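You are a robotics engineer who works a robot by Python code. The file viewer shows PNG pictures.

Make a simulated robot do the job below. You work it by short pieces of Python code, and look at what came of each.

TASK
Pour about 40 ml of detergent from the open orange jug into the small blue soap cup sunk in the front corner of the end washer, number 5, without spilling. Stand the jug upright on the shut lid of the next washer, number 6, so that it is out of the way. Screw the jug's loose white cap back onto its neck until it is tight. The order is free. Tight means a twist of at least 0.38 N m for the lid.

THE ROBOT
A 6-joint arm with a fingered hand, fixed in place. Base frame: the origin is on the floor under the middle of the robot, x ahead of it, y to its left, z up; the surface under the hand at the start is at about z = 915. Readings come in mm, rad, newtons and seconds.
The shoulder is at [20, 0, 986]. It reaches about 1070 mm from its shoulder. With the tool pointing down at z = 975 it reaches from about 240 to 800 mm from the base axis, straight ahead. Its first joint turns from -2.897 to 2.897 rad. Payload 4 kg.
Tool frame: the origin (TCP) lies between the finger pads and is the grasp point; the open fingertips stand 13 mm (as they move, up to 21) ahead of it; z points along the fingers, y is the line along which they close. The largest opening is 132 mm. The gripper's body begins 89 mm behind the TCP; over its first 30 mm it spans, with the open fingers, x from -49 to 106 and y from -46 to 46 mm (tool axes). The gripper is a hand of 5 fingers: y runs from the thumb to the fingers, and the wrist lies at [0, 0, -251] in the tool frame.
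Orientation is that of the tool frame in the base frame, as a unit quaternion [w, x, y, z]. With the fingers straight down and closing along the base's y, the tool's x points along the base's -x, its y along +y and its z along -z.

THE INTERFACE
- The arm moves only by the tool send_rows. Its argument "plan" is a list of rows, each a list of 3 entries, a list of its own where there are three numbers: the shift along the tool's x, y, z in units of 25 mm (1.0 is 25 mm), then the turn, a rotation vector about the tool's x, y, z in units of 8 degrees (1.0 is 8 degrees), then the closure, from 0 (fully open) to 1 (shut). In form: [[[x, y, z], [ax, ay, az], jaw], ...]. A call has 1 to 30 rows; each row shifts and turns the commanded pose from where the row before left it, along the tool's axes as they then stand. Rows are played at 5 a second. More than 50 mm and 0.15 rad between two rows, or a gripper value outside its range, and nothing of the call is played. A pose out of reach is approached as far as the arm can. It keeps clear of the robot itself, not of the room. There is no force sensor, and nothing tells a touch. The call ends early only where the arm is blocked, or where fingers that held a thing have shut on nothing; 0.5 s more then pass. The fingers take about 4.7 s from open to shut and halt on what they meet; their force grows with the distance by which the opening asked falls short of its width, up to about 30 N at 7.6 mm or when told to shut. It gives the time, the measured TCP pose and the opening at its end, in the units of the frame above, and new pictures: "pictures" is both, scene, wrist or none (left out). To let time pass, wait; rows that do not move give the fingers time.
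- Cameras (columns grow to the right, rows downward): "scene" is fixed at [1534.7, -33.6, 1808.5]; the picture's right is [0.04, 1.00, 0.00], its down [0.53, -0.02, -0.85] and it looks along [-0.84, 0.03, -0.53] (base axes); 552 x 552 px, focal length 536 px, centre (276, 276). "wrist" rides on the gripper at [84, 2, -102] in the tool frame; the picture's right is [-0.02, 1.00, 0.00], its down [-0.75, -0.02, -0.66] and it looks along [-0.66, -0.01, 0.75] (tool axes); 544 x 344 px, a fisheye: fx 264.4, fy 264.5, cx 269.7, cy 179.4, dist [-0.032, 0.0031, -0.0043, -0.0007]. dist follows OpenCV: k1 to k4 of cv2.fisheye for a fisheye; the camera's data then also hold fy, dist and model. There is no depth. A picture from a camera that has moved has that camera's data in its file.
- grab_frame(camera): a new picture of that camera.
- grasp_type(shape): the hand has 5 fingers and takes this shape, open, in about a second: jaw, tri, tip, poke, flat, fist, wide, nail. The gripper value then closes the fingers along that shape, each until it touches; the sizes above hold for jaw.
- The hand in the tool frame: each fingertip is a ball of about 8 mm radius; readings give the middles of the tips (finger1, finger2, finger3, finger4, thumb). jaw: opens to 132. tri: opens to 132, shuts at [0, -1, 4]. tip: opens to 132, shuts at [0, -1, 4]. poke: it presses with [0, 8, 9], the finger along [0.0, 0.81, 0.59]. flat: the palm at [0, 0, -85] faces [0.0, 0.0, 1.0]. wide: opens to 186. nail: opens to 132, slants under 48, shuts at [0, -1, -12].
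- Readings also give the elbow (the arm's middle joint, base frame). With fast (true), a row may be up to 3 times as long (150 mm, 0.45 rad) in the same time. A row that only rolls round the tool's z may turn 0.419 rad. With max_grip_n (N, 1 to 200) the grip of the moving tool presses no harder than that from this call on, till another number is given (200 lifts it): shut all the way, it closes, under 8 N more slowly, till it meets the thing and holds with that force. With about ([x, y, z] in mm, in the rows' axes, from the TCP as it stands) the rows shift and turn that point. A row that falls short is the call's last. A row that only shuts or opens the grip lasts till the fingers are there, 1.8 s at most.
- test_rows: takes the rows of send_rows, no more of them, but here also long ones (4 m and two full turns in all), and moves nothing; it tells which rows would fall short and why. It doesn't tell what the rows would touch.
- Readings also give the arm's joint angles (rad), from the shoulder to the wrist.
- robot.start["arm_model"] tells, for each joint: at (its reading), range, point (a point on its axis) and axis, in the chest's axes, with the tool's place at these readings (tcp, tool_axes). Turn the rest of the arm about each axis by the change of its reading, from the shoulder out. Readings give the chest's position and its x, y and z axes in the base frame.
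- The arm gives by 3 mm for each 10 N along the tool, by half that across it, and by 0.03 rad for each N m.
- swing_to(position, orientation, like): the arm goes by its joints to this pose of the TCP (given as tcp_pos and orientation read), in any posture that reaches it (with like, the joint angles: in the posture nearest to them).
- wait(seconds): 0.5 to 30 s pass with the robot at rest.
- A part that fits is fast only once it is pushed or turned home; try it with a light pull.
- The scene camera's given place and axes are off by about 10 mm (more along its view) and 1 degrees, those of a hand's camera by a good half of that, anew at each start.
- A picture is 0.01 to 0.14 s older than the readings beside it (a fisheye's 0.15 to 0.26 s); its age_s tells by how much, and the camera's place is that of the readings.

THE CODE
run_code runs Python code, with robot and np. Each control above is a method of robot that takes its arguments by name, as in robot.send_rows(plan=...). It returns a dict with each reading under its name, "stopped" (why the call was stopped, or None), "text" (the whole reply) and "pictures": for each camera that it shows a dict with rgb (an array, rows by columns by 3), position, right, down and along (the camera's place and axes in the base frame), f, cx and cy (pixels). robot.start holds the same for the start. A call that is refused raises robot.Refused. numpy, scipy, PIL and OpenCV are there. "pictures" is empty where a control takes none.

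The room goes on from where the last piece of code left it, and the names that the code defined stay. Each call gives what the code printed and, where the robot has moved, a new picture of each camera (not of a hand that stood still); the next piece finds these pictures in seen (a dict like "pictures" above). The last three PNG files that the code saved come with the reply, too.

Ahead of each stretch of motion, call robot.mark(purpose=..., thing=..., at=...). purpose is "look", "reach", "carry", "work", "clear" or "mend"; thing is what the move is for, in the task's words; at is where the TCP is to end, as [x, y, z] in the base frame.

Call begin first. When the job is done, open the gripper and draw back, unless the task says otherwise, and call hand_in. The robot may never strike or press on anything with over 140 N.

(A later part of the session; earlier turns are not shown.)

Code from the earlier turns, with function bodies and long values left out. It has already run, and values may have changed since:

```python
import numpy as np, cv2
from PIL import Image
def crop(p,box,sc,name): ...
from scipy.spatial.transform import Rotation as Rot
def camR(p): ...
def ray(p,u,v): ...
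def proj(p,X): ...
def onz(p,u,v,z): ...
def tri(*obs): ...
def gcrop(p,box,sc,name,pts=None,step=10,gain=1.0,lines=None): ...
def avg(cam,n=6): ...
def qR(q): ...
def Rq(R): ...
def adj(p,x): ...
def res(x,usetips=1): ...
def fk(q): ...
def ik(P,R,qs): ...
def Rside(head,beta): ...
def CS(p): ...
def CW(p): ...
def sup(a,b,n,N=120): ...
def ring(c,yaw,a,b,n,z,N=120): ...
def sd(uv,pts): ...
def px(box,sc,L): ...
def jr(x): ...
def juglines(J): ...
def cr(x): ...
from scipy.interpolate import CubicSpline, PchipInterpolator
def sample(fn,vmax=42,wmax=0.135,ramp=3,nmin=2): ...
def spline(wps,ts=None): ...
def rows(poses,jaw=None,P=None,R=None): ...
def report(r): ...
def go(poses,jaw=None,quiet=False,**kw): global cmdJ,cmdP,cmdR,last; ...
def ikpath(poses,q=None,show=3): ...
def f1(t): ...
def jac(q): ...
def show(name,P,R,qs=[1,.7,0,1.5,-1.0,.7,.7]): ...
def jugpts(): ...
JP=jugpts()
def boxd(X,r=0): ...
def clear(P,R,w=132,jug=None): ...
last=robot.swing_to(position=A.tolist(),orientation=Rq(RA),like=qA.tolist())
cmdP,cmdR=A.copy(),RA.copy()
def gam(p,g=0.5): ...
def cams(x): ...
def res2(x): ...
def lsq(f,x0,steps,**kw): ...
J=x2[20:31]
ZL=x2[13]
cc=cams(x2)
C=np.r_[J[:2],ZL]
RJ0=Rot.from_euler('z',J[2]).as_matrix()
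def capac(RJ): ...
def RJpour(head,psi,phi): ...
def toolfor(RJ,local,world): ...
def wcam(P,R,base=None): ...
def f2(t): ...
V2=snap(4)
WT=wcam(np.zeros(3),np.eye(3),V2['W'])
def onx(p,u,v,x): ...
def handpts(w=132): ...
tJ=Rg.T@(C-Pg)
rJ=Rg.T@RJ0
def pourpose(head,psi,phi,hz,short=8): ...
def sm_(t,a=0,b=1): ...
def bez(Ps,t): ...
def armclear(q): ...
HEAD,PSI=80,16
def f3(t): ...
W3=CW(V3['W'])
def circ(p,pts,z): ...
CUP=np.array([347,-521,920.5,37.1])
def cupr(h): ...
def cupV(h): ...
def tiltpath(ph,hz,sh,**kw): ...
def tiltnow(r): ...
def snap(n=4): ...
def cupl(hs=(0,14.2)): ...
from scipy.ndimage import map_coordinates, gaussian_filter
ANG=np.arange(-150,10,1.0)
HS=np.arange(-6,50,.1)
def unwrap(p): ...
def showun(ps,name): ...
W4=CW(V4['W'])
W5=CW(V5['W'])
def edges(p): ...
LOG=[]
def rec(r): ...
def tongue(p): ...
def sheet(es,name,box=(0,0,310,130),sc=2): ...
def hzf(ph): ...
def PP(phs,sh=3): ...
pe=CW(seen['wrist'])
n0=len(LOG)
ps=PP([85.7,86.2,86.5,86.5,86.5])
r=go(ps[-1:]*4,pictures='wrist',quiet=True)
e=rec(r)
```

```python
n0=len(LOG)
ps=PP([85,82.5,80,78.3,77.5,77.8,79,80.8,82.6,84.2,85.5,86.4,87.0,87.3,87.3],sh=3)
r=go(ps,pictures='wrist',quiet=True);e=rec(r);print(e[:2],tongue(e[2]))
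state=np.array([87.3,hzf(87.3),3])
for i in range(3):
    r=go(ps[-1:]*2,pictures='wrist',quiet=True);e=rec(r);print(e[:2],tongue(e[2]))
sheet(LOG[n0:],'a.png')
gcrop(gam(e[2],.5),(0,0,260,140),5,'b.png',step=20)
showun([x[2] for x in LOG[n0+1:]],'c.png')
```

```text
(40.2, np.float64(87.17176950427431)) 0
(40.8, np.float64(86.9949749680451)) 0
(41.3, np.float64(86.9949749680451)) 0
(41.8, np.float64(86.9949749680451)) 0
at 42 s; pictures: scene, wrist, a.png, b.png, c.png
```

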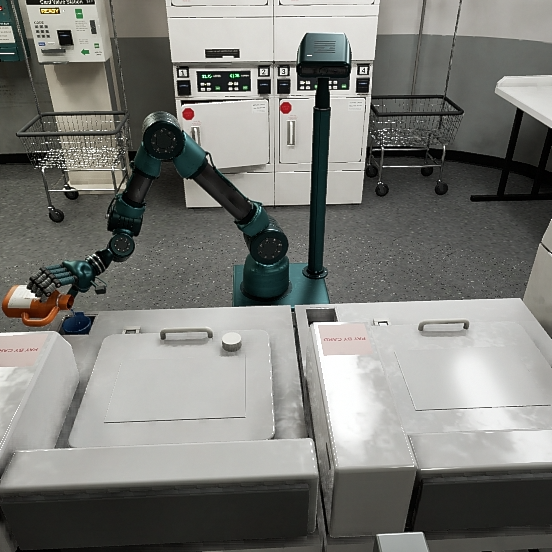

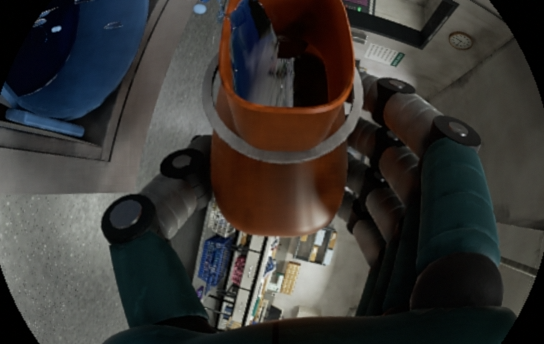

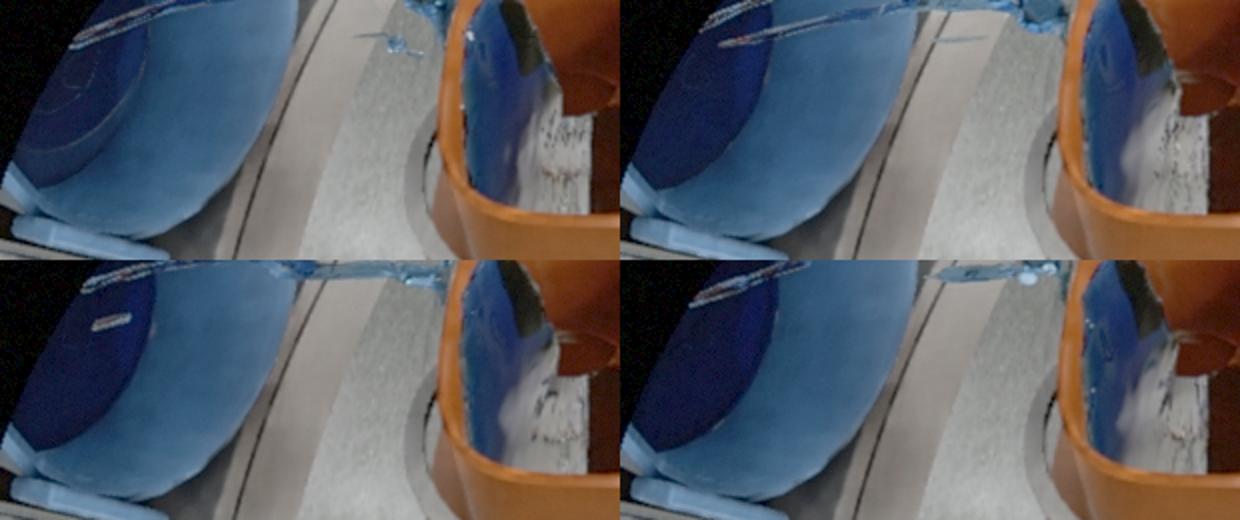

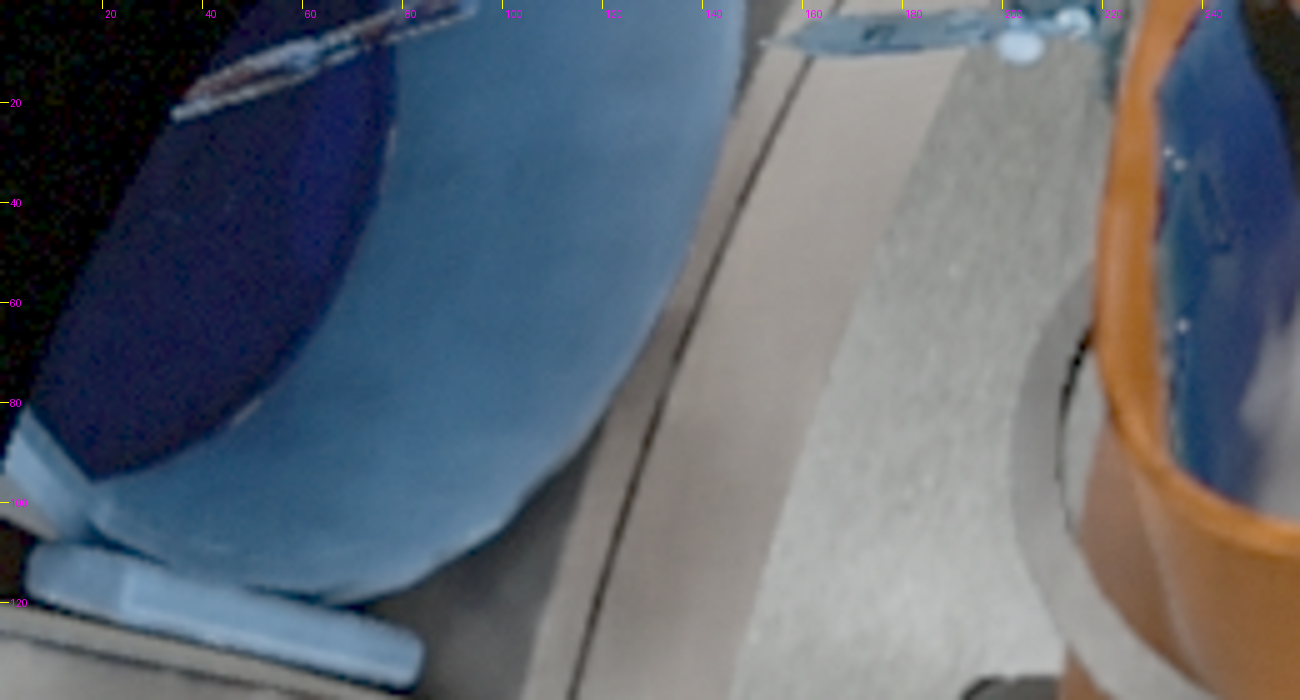

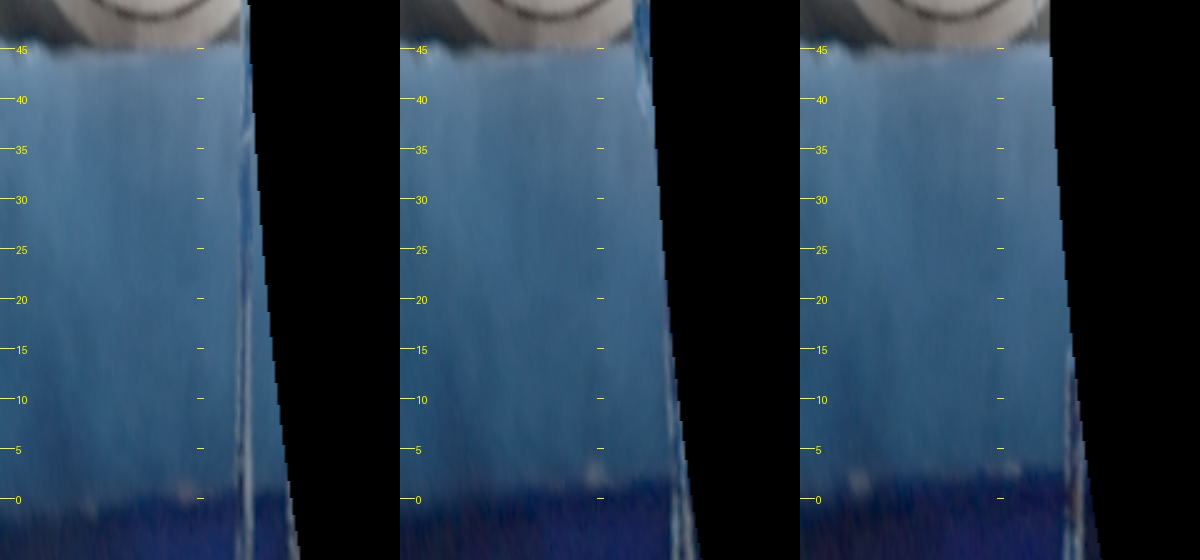

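```python
def level(p):
    U=unwrap(p)[:,(ANG>=-115)&(ANG<=-80)];m=np.median(U,1)
    g=np.gradient(gaussian_filter(m[:,1]/(m[:,2]+3),3)+gaussian_filter(np.log(m[:,1]+8),3)*.3);k=(HS>-5)&(HS<32);hl=HS[k][np.argmax(g[k])]
    g=np.gradient(gaussian_filter(m[:,0]/(m[:,2]+3),3));k=(HS>41)&(HS<49.6);hr=HS[k][np.argmax(g[k])]
    return hl+0.8-1.5*(hr-46.2),hl,hr
n0=len(LOG);ph=87.3;hist=[]
for i in range(22):
    r=go(PP([ph]*(1 if i==0 else 2)),pictures='wrist',quiet=True);e=rec(r);L=level(e[2]);hist.append(L[0])
    print(e[0],round(e[1],2),np.round(L,1),round(cupV(L[0]),1))
    if L[0]>=12.7 or r['stopped']: break
    if len(hist)>5 and hist[-1]-hist[-5]<0.3: print('stalled');break
    ph=min(ph+.15,88.3)
state=np.array([ph,hzf(ph),3])
ps=PP([ph-3,ph-6.5,79,76.5,75,75])
r=go(ps,pictures='wrist');e=rec(r);state=np.array([75,hzf(75),3]);print(level(e[2]))
print('earlier',[np.round(level(x[2]),1) for x in LOG[n0-3:n0]])
sheet(LOG[n0:][-6:],'a.png')
gcrop(gam(e[2],.5),(0,0,260,170),5,'b.png',step=20)
showun([x[2] for x in LOG[-3:]],'c.png')
```

```text
43.3 86.99 [ 4.7  2.5 45.3] 12.6
43.8 87.5 [ 4.6  5.7 47.5] 12.3
44.4 87.42 [ 5.4  7.3 48. ] 14.6
45.0 87.67 [ 7.9  7.8 46.7] 21.5
45.8 87.74 [ 8.7  9.2 47.1] 23.8
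46.4 87.74 [ 9.6  7.4 45.3] 26.4
47.0 88.08 [ 9.7  8.9 46.2] 26.8
47.6 88.13 [10.6  9.9 46.3] 29.3
48.2 88.13 [11.7 10.9 46.2] 32.6
48.8 88.13 [12.  11.2 46.2] 33.5
49.4 88.13 [12.4 11.6 46.2] 34.7
50.0 88.13 [13.3 12.3 46.1] 37.2
t 51.5 stop None P [ 323.  -602.4  978.5] dP [ 0.1  0.1 -0.5] dR(tool) [0.004 0.003 0.001] w 50.2 q [1.375, 0.531, 0.0, 2.142, -0.649, -0.548, -0.574]
(np.float64(12.60000000000022), np.float64(9.699999999999944), np.float64(44.79999999999982))
earlier [array([ 2.2,  0.2, 45.4]), array([ 3.3,  1.1, 45.3]), array([ 4.3,  2.1, 45.3])]
at 52 s; pictures: scene, wrist, a.png, b.png, c.png
```

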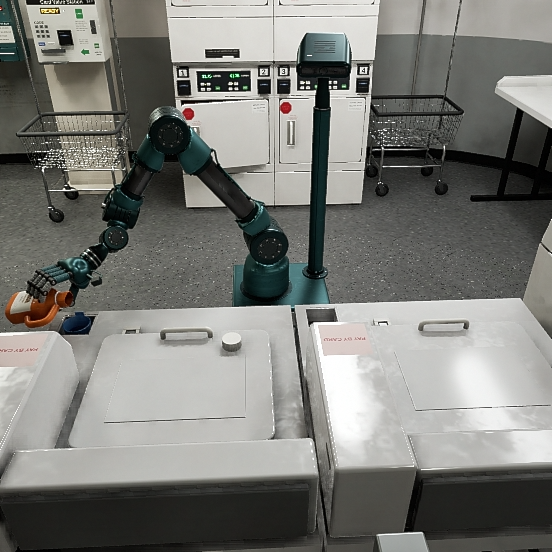

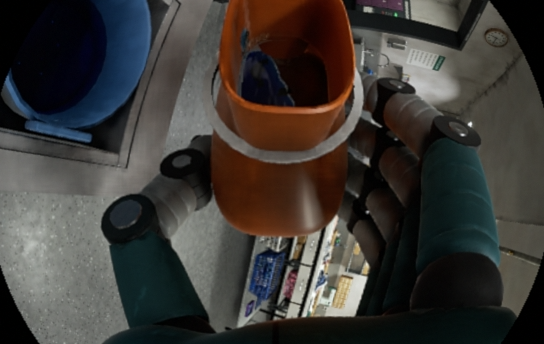

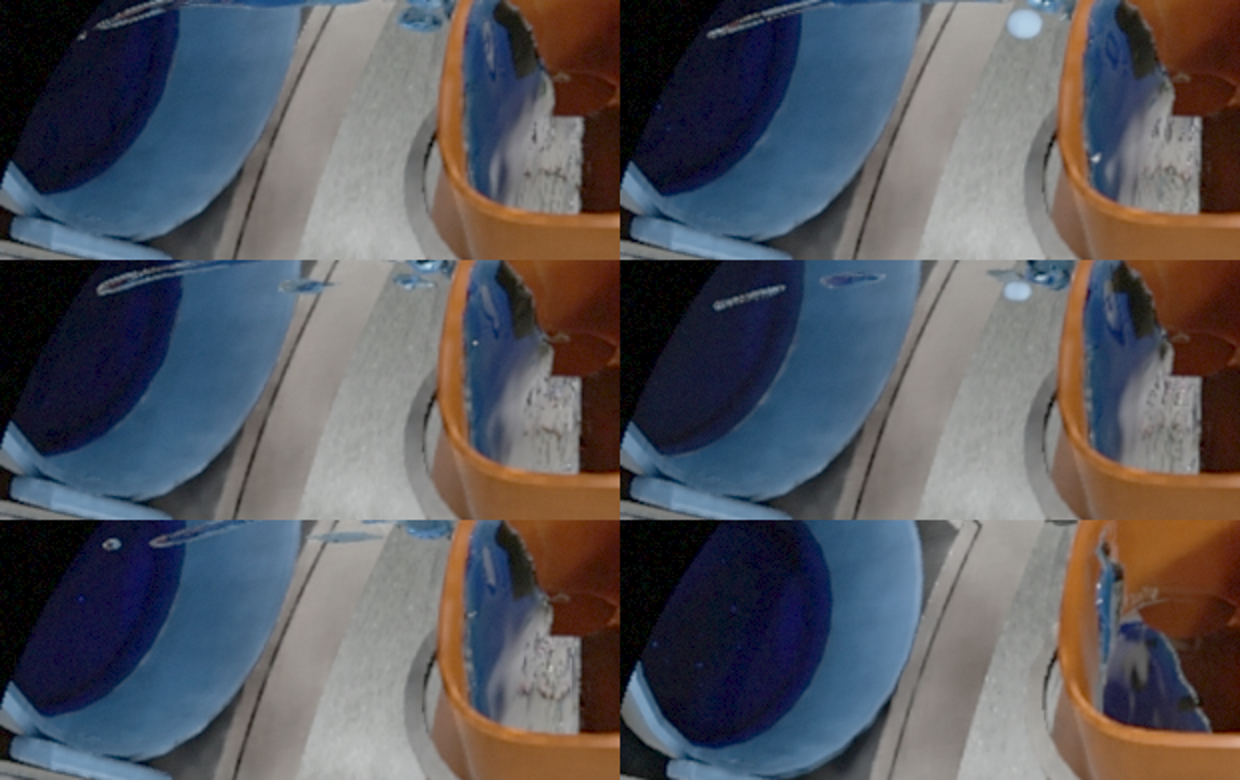

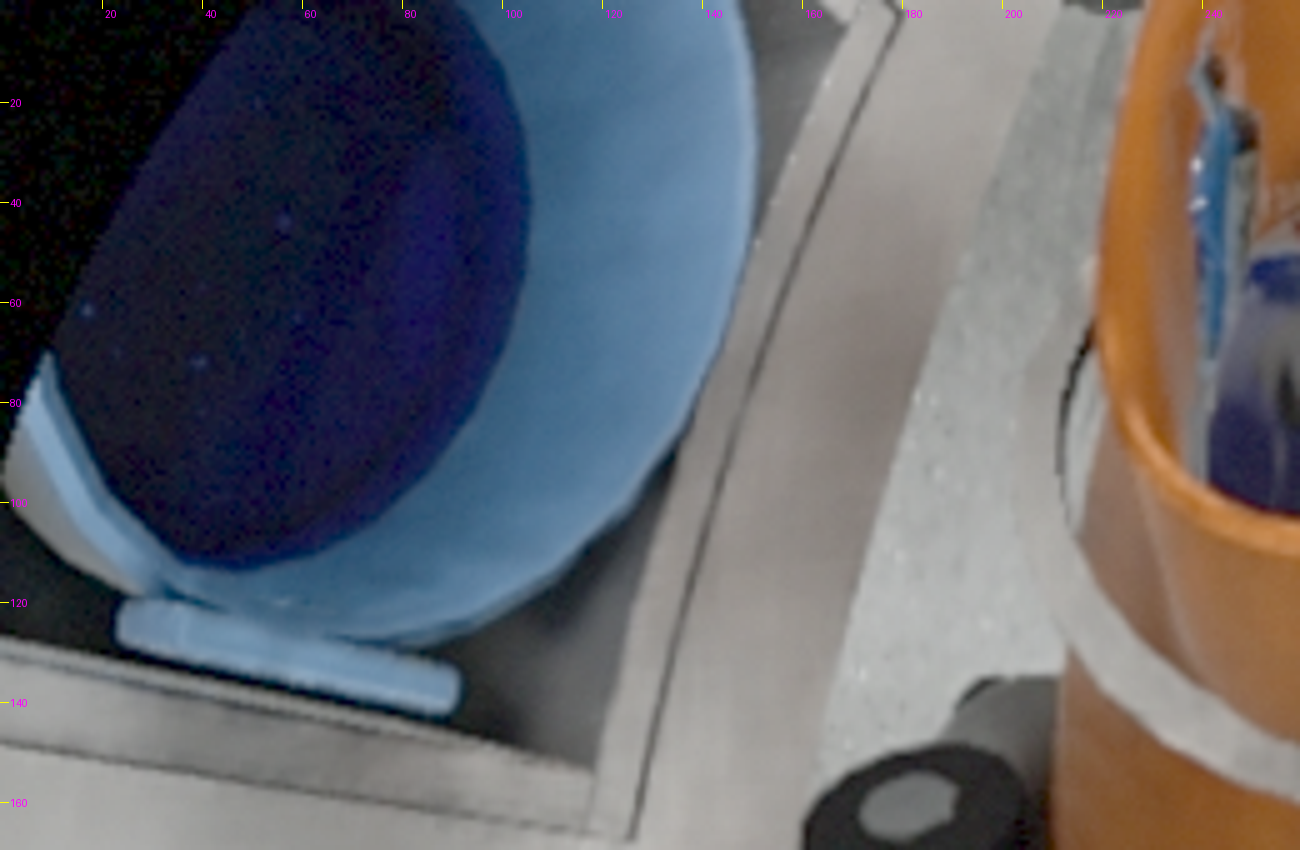

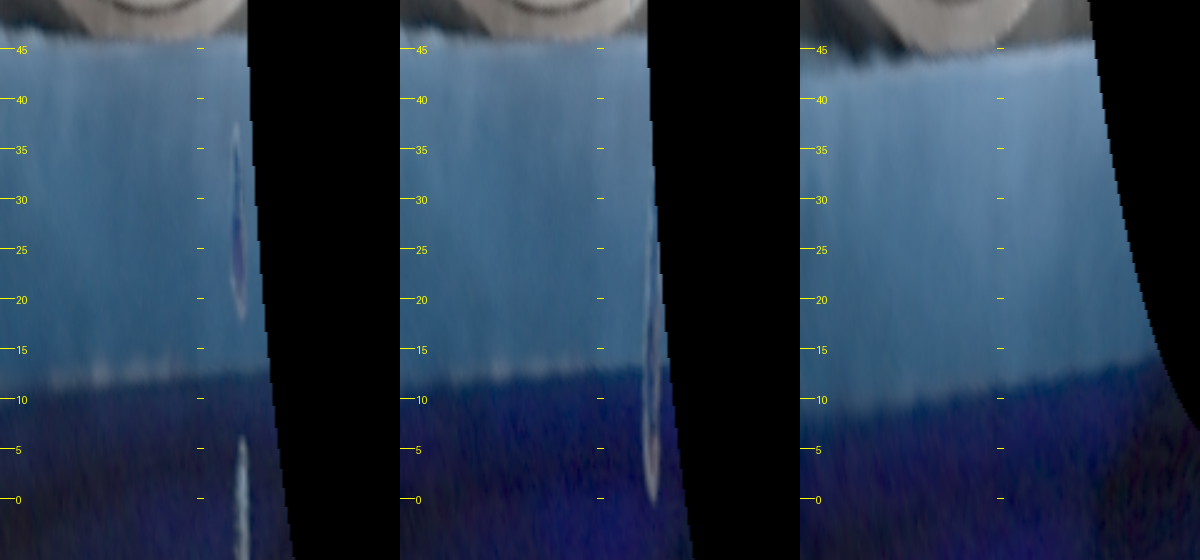

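```python
V7=snap(10);W7=CW(V7['W']);S7=CS(V7['S']);print(level(W7),level(W4),level(W5))
def rect(p,z,c=None,half=50,sc=6):
    c=CUP[:2] if c is None else c
    g=(np.arange(2*half*sc)+.5)/sc-half;X,Y=np.meshgrid(c[0]+g,c[1]-g)
    uv=proj(p,np.c_[X.ravel(),Y.ravel(),np.full(X.size,z)])
    return np.stack([map_coordinates(p['rgb'][...,k].astype(float),[uv[:,1],uv[:,0]],order=1).reshape(X.shape) for k in range(3)],-1)
def rimg(p,z,rs,g=.5,**kw):
    a=(255*(rect(p,z,**kw)/255)**g).astype(np.uint8).copy();n=a.shape[0];sc=kw.get('sc',6)
    for r_ in rs:
        for t in np.linspace(0,2*np.pi,49): cv2.circle(a,(int(n/2+r_*sc*np.cos(t)),int(n/2+r_*sc*np.sin(t))),1,(0,255,0),-1)
    return a
Image.fromarray(np.hstack([rimg(W3,920.5,[37.1]),rimg(W3,876,[29])])).save('a.png')
Image.fromarray(np.hstack([rimg(W4,920.5,[37.1]),rimg(W4,876,[29])])).save('b.png')
Image.fromarray(np.hstack([rimg(W7,920.5,[37.1]),rimg(W7,889,[cupr(13)])])).save('c.png')
print(W3['position'],W4['position'],W7['position'])
```

```text
scene noise 1.0781358909061596
wrist noise 4.249359527359796
(np.float64(13.800000000000221), np.float64(12.399999999999935), np.float64(45.79999999999981)) (np.float64(2.8500000000002563), np.float64(2.199999999999971), np.float64(46.29999999999981)) (np.float64(4.050000000000247), np.float64(4.299999999999963), np.float64(46.899999999999814))
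[ 306.107 -493.359 1049.494] [ 309.034 -480.05  1007.776] [ 309.587 -480.825 1016.893]
at 52 s; pictures: a.png, b.png, c.png
```

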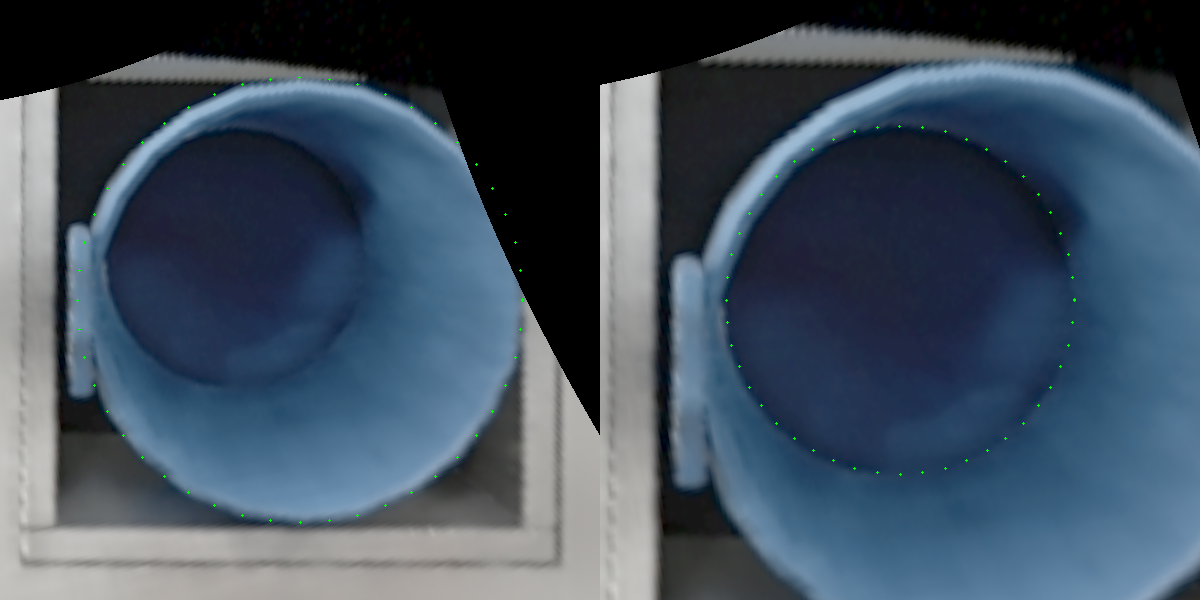

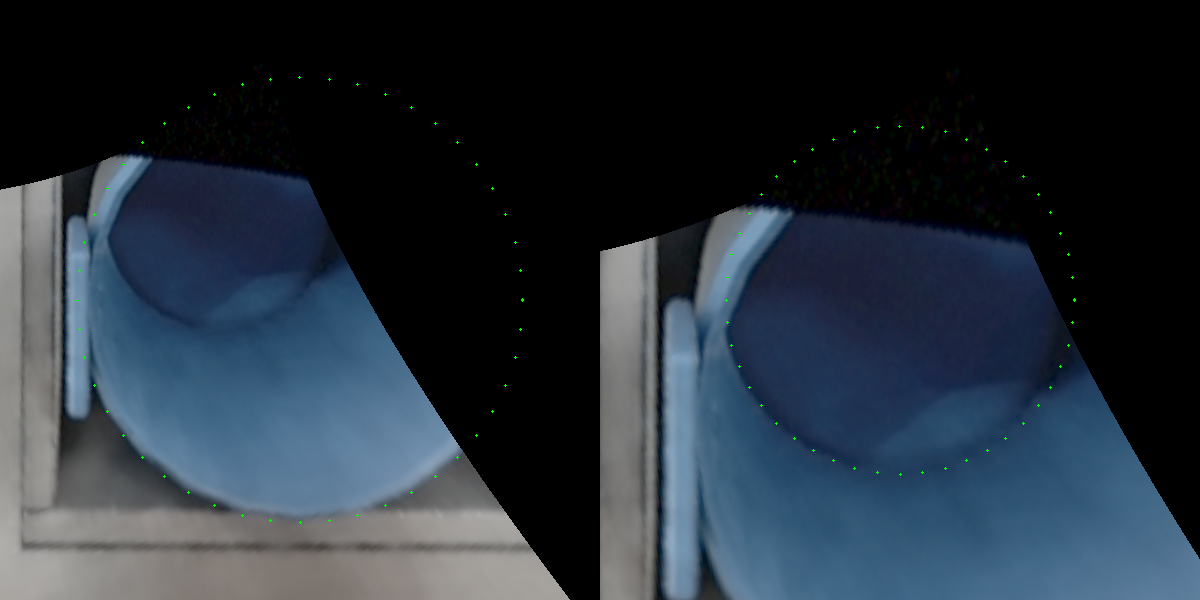

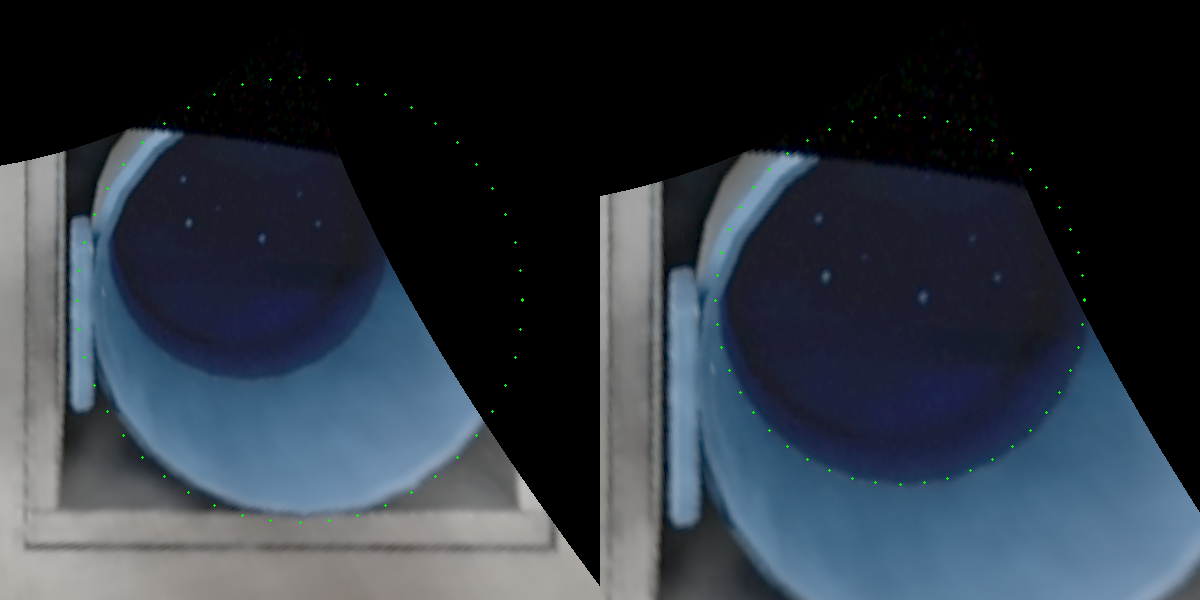

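```python
HD6=48;C6=np.array([502,342,ZL]);RJ6=Rot.from_euler('z',HD6,degrees=True).as_matrix()
P6,R6=toolfor(RJ6,np.zeros(3),C6)
Ps=cmdP.copy()
tk=[0,.12,.26,.42,.62,.8,.93,1]
way=np.array([Ps,[323,-597,1015],[335,-555,1068],[375,-370,1090],[415,-60,1092],[428,190,1088],[482,325,1066],P6+[0,0,12]])
cs=PchipInterpolator(tk,way)
def f4(t):
    head=HEAD+(HD6+90-PSI-HEAD)*sm_(t,.25,.9);ph=75*(1-np.clip(t/.42,0,1))**1.35
    return cs(t),RJpour(head,PSI,ph)@rJ.T
ps=sample(f4,vmax=49,wmax=.13,ramp=3);print(len(ps))
q=np.array(last['joint angles'])
for p,r in ps:
    q,e_=ik(p,r,q);print(p.round(),q.round(2),round(e_,3),clear(p,r,52),boxd(p+r@tJ+JP@(r@rJ).T),round(np.degrees(np.arccos(min(1,(r@rJ)[2,2])))))
print(robot.test_rows(plan=rows(ps)[:30])['text'])
print(edges(W7))
```

```text
29
[ 323. -602.  982.] [ 1.38  0.52  0.    2.12 -0.64 -0.5  -0.52] 0.0 [(14.0, 'deck')] (30.0, 'deck') 73
[ 323. -602.  988.] [ 1.38  0.5   0.    2.09 -0.62 -0.4  -0.42] 0.0 [(19.0, 'cup')] (35.0, 'deck') 68
[ 323. -601.  997.] [ 1.39  0.48  0.    2.03 -0.62 -0.24 -0.28] 0.0 [(26.0, 'tab')] (39.0, 'deck') 60
[ 323. -599. 1007.] [ 1.41  0.46  0.    1.97 -0.64 -0.09 -0.15] 0.0 [(36.0, 'tab')] (41.0, 'deck') 53
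[ 323. -596. 1018.] [ 1.42  0.46  0.    1.9  -0.68  0.05 -0.02] 0.0 [(47.0, 'tab')] (40.0, 'deck') 46
[ 325. -590. 1033.] [ 1.44  0.46  0.    1.83 -0.74  0.19  0.12] 0.0 [(62.0, 'tab')] (34.0, 'deck') 38
[ 328. -579. 1049.] [ 1.45  0.46  0.    1.76 -0.81  0.31  0.28] 0.0 [(82.0, 'tab')] (38.0, 'deck') 31
[ 333. -563. 1064.] [ 1.45  0.46  0.    1.71 -0.89  0.4   0.43] 0.0 [(100.0, 'tab')] (46.0, 'cup') 23
[ 339. -538. 1073.] [ 1.46  0.46  0.    1.69 -0.98  0.47  0.58] 0.0 [(115.0, 'tab')] (43.0, 'tab') 16
[ 350. -493. 1081.] [ 1.44  0.42  0.    1.74 -1.05  0.5   0.68] 0.0 [(112.0, 'tab')] (55.0, 'tab') 9
[ 360. -446. 1086.] [ 1.42  0.38  0.    1.82 -1.09  0.51  0.73] 0.0 [(119.0, 'tab')] (58.0, 'lid5') 5
[ 370. -398. 1089.] [ 1.39  0.33  0.    1.9  -1.12  0.51  0.76] 0.0 [(112.0, 'box5')] (63.0, 'lid5') 1
[ 378. -350. 1090.] [ 1.35  0.28  0.    1.99 -1.12  0.51  0.74] 0.0 [(116.0, 'latch5')] (49.0, 'h5') 0
[ 386. -303. 1091.] [ 1.31  0.21  0.    2.09 -1.11  0.49  0.71] 0.0 [(110.0, 'h5')] (34.0, 'h5') 0
[ 393. -255. 1091.] [ 1.25  0.15  0.    2.17 -1.09  0.48  0.69] 0.0 [(93.0, 'h5')] (34.0, 'h5') 0
[ 400. -206. 1092.] [ 1.18  0.09  0.    2.25 -1.07  0.46  0.68] 0.0 [(90.0, 'h5')] (35.0, 'h5') 0
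[ 406. -158. 1092.] [ 1.1   0.04  0.    2.31 -1.05  0.43  0.68] 0.0 [(88.0, 'h5')] (35.0, 'h5') 0
[ 411. -110. 1092.] [ 1.   -0.01  0.    2.37 -1.03  0.4   0.7 ] 0.0 [(86.0, 'h5')] (37.0, 'h5') 0
[ 415.  -62. 1092.] [ 0.89 -0.06  0.    2.41 -0.99  0.37  0.73] 0.0 [(96.0, 'h5')] (65.0, 'h5') 0
[ 418.  -13. 1092.] [ 0.75 -0.09  0.    2.44 -0.95  0.32  0.77] 0.0 [(113.0, 'box6')] (51.0, 'box6') 0
[ 420.   35. 1091.] [ 0.59 -0.12  0.    2.46 -0.89  0.27  0.82] 0.0 [(72.0, 'box6')] (31.0, 'box6') 0
[ 421.   84. 1091.] [ 0.42 -0.14  0.    2.46 -0.81  0.21  0.89] 0.0 [(50.0, 'box6')] (32.0, 'box6') 0
[ 424.  132. 1090.] [ 0.22 -0.14  0.    2.45 -0.72  0.15  0.97] 0.0 [(47.0, 'box6')] (32.0, 'box6') 0
[ 427.  180. 1088.] [ 0.03 -0.12  0.    2.43 -0.61  0.09  1.06] 0.0 [(43.0, 'box6')] (35.0, 'box6') 0
[ 436.  228. 1086.] [-0.15 -0.08  0.    2.38 -0.51  0.04  1.14] 0.0 [(33.0, 'box6')] (44.0, 'box6') 0
[ 453.  273. 1080.] [-0.3  -0.01  0.    2.32 -0.41 -0.01  1.22] 0.0 [(28.0, 'box6')] (55.0, 'lid6') 0
[ 475.  315. 1071.] [-0.4   0.08  0.    2.24 -0.34 -0.04  1.28] 0.0 [(32.0, 'box6')] (44.0, 'h6') 0
[ 492.  335. 1053.] [-0.44  0.15  0.    2.21 -0.31 -0.09  1.29] 0.0 [(36.0, 'box6')] (28.0, 'lid6') 0
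[ 498.  338. 1038.] [-0.44  0.19  0.    2.21 -0.31 -0.12  1.28] 0.0 [(37.0, 'box6')] (13.0, 'lid6') 0
every row is in reach
fingertips at the last pose, as now bent (base frame): [[537.0, 336.0, 1064.0], [530.0, 323.0, 1046.0], [520.0, 312.0, 1027.0], [509.0, 304.0, 1008.0], [471.0, 363.0, 1038.0]]
[223.8 349.4 220.3 354.1 218.3 339.7 223.9 333.4]
at 52 s; pictures: scene, wrist
```

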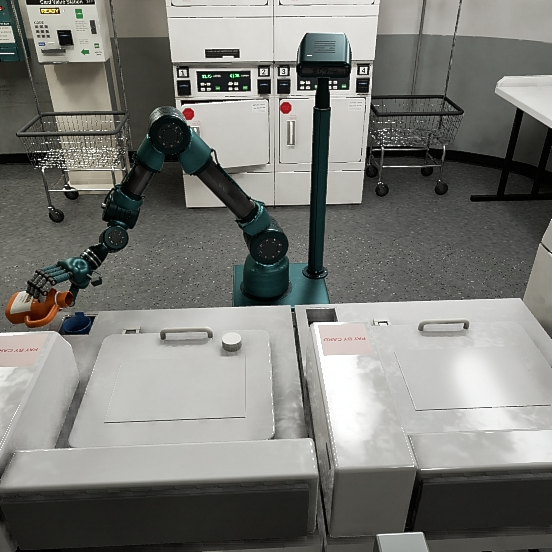

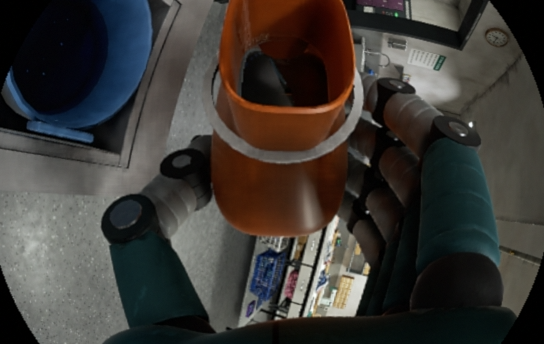

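```python
rd,err=tri((cc[0],360,93),(cc[1],86.5,37));print('reader front',rd,err)
if rd[0]>505:
    robot.mark(purpose='carry',thing='orange jug to the lid of washer 6',at=P6.round().tolist())
    r=go(ps);print(r['fingertips'])
    V8=snap(4);W8=CW(V8['W']);S8=CS(V8['S'])
    P=np.array(last['tcp_pos']);R=qR(last['orientation'])
    JL=[(L-C)@RJ0 for L in juglines(J)]
    gcrop(S8,(370,250,480,370),8,'a.png',lines=[proj(S8,P+(tJ+L@rJ.T)@R.T) for L in JL])
    gcrop(gam(S8,.8),(30,295,170,365),8,'b.png')
    print(edges(W8),edges(V2['W']))
```

```text
reader front [530.15  108.423 935.689] [0.5, 0.5]
t 58.7 stop None P [ 498.3  336.3 1037.5] dP [ 0.6 -1.3 -0.5] dR(tool) [-0.003 -0.001 -0.002] w 50.1 q [-0.435, 0.185, 0.0, 2.213, -0.312, -0.115, 1.274]
[[35.0, 30.0, 6.3], [11.9, 34.6, 4.7], [-11.7, 34.0, 4.8], [-34.6, 31.3, 6.1], [-0.4, -37.0, 3.3]]
scene noise 1.0782754102811685
wrist noise 5.358622570642519
[224.4 346.7 221.1 350.6 196.5 337.4 225.  331. ] [222.1 344.7 218.2 348.4 198.1 333.2 224.8 329.9]
at 59 s; pictures: scene, wrist, a.png, b.png
```

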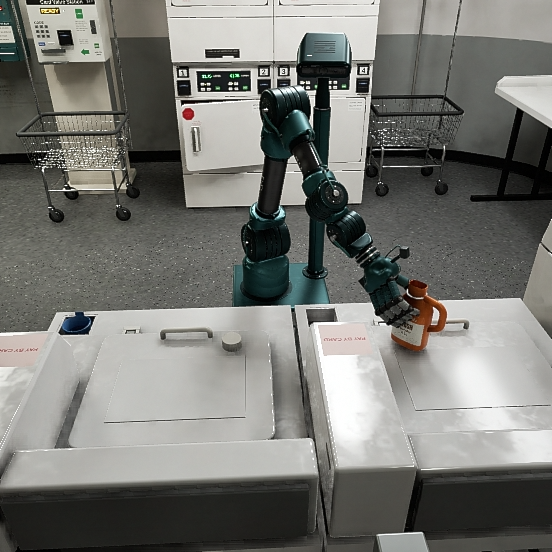

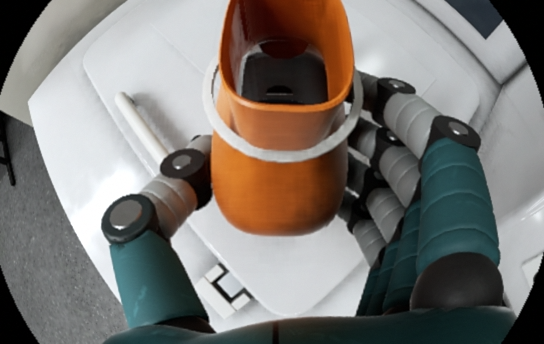

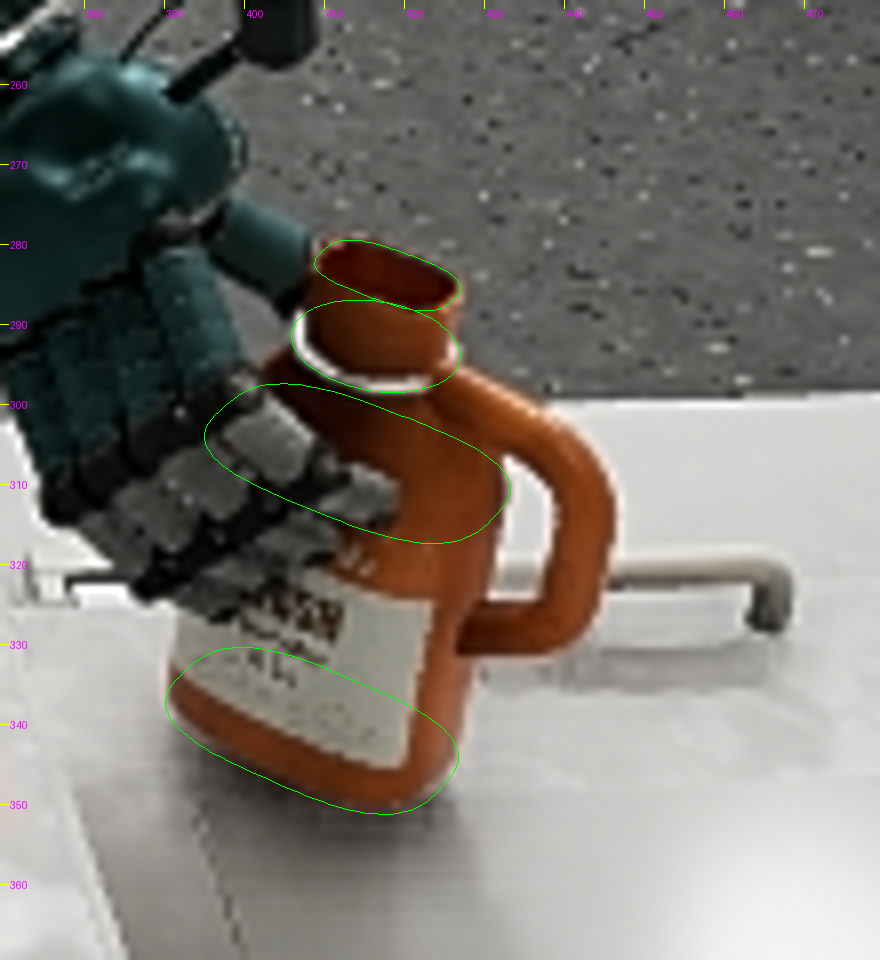

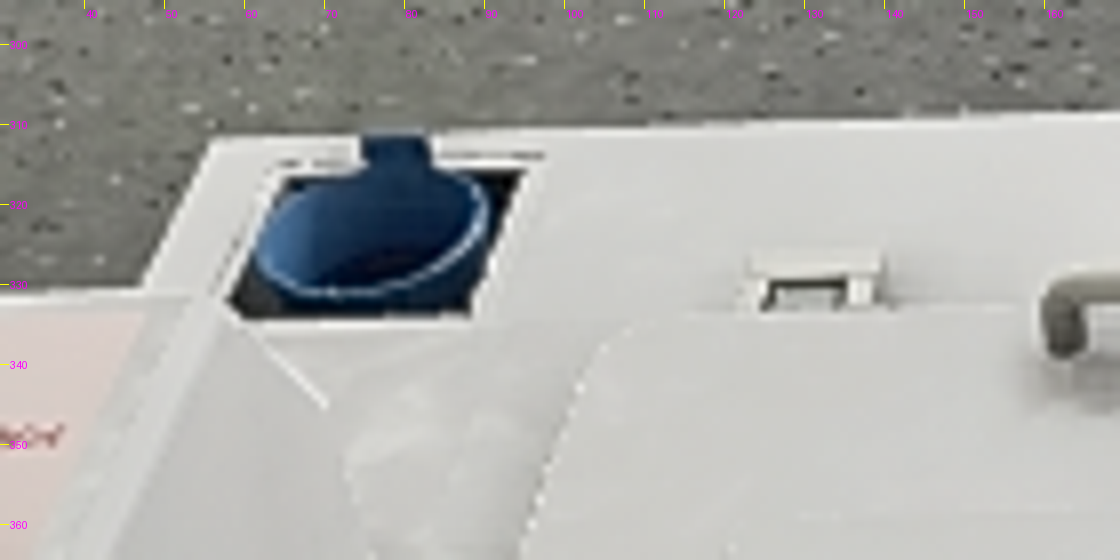

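```python
r=go([(P6+[0,0,d],R6) for d in(7,3,0.5,-1)])
V9=snap(10);W9=CW(V9['W']);S9=CS(V9['S'])
a=np.hstack([gam(V['W'],.35)['rgb'][70:115,230:330] for V in(V2,V9)]);Image.fromarray(a).resize((1400,315),Image.BICUBIC).save('a.png')
for v in(92,94,96,98,100,102):
    o_,d=ray(WT,280,v);t=np.arange(100,300,.2);X=(o_+t[:,None]*d-tJ)@rJ;print(v,X[np.argmax(X[:,0]>43.5)])
gcrop(gam(S9,.5),(55,305,100,340),24,'b.png',pts=np.vstack([proj(S9,L[::3]) for L in cupl((14.2,))]),step=5)
```

```text
t 59.8 stop None P [ 497.6  335.6 1026.6] dP [-0.1 -2.   1.6] dR(tool) [-0.003 -0.001 -0.002] w 50.1 q [-0.438, 0.202, 0.0, 2.229, -0.312, -0.148, 1.265]
scene noise 1.079606175619165
wrist noise 8.856489573504922
92 [43.506 -1.337 63.549]
94 [43.522 -1.37  60.815]
96 [43.501 -1.403 58.073]
98 [43.537 -1.44  55.146]
100 [43.533 -1.476 52.21 ]
102 [43.581 -1.516 49.087]
at 60 s; pictures: scene, wrist, a.png, b.png
```

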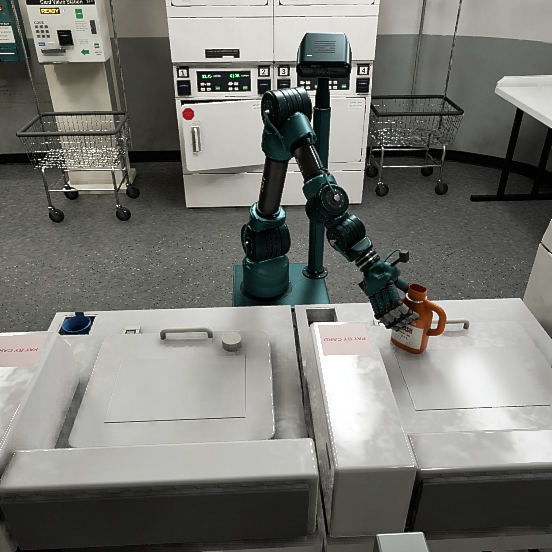

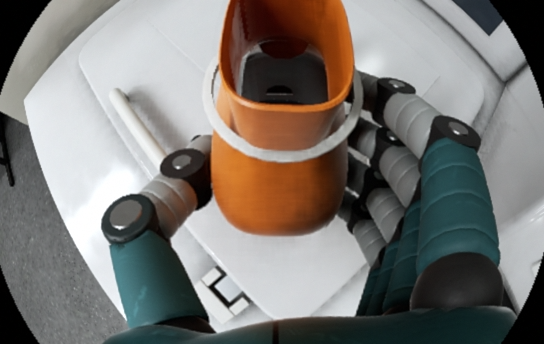

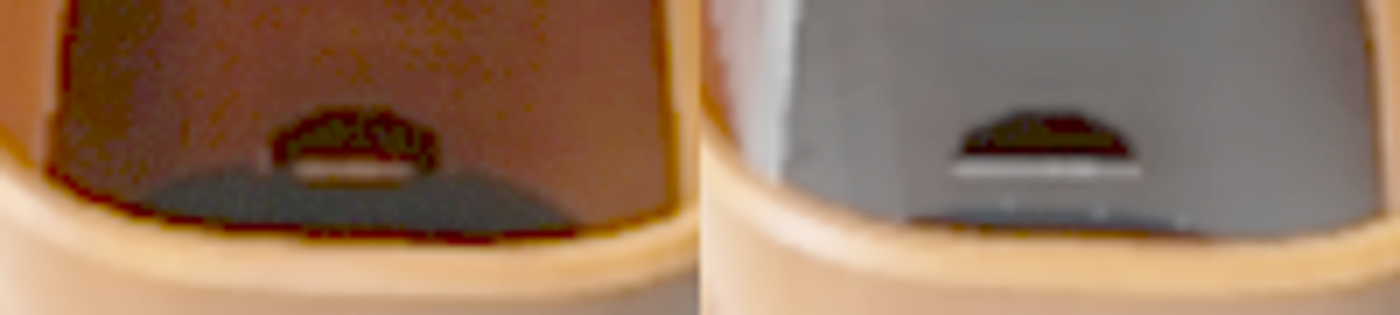

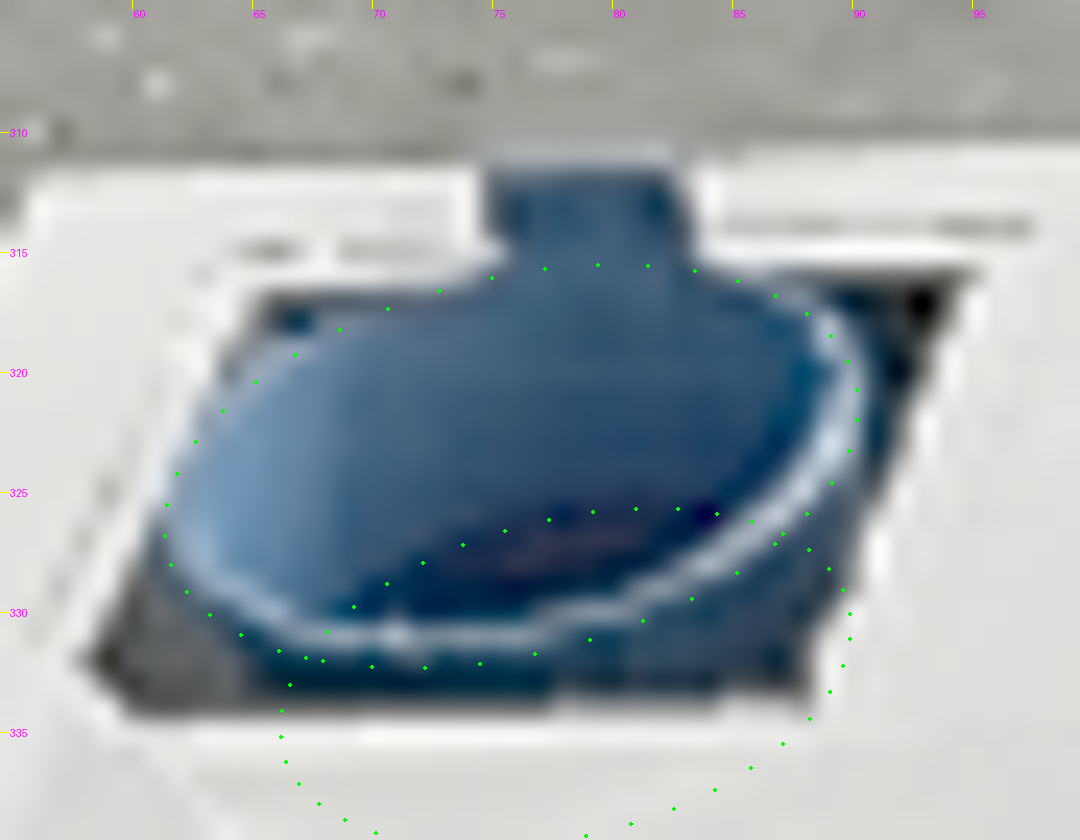

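```python
robot.mark(purpose='clear',thing='orange jug',at=P6.round().tolist())
try:
    last=robot.grasp_type(shape='tri');cmdJ=0.0;report(last);print(last['text'])
except robot.Refused as ex: print('refused',ex)
V10=snap(6);W10=CW(V10['W']);S10=CS(V10['S'])
P=np.array(last['tcp_pos']);R=qR(last['orientation']);print('jug',P+R@tJ)
gcrop(W10,(0,0,544,344),2.5,'a.png',lines=[proj(W10,P+(tJ+L@rJ.T)@R.T) for L in JL],step=20)
```

```text
t 60.7 stop None P [ 497.7  335.6 1026.8] dP [ 0.  -2.   1.8] dR(tool) [ 0.    -0.002 -0.003] w 130.7 q [-0.436, 0.202, 0.0, 2.229, -0.312, -0.15, 1.265]
clock: 60.7
tcp_pos: [497.7, 335.6, 1026.8]
orientation: [-0.177, 0.82, 0.367, 0.401]
grip_width: 130.7
shape: tri
fingertips: [[34.8, 94.9, -6.1], [11.9, 70.2, 7.3], [-12.4, 69.8, 6.5], [-35.2, 93.8, -6.2], [0.3, -71.1, 4.5]]
joint angles: [-0.436, 0.202, 0.0, 2.229, -0.312, -0.15, 1.265]
elbow: [139.6, 55.2, 1422.6]
chest position: [0.7, 0.5, 985.7]
chest axes: [[1.0, 0.0, 0.0], [0.0, 1.0, 0.0], [0.0, 0.0, 1.0]]
scene noise 1.0780672773445583
wrist noise 1.5686508710621343
jug [502.034 339.697 937.928]
at 61 s; pictures: scene, wrist, a.png
```

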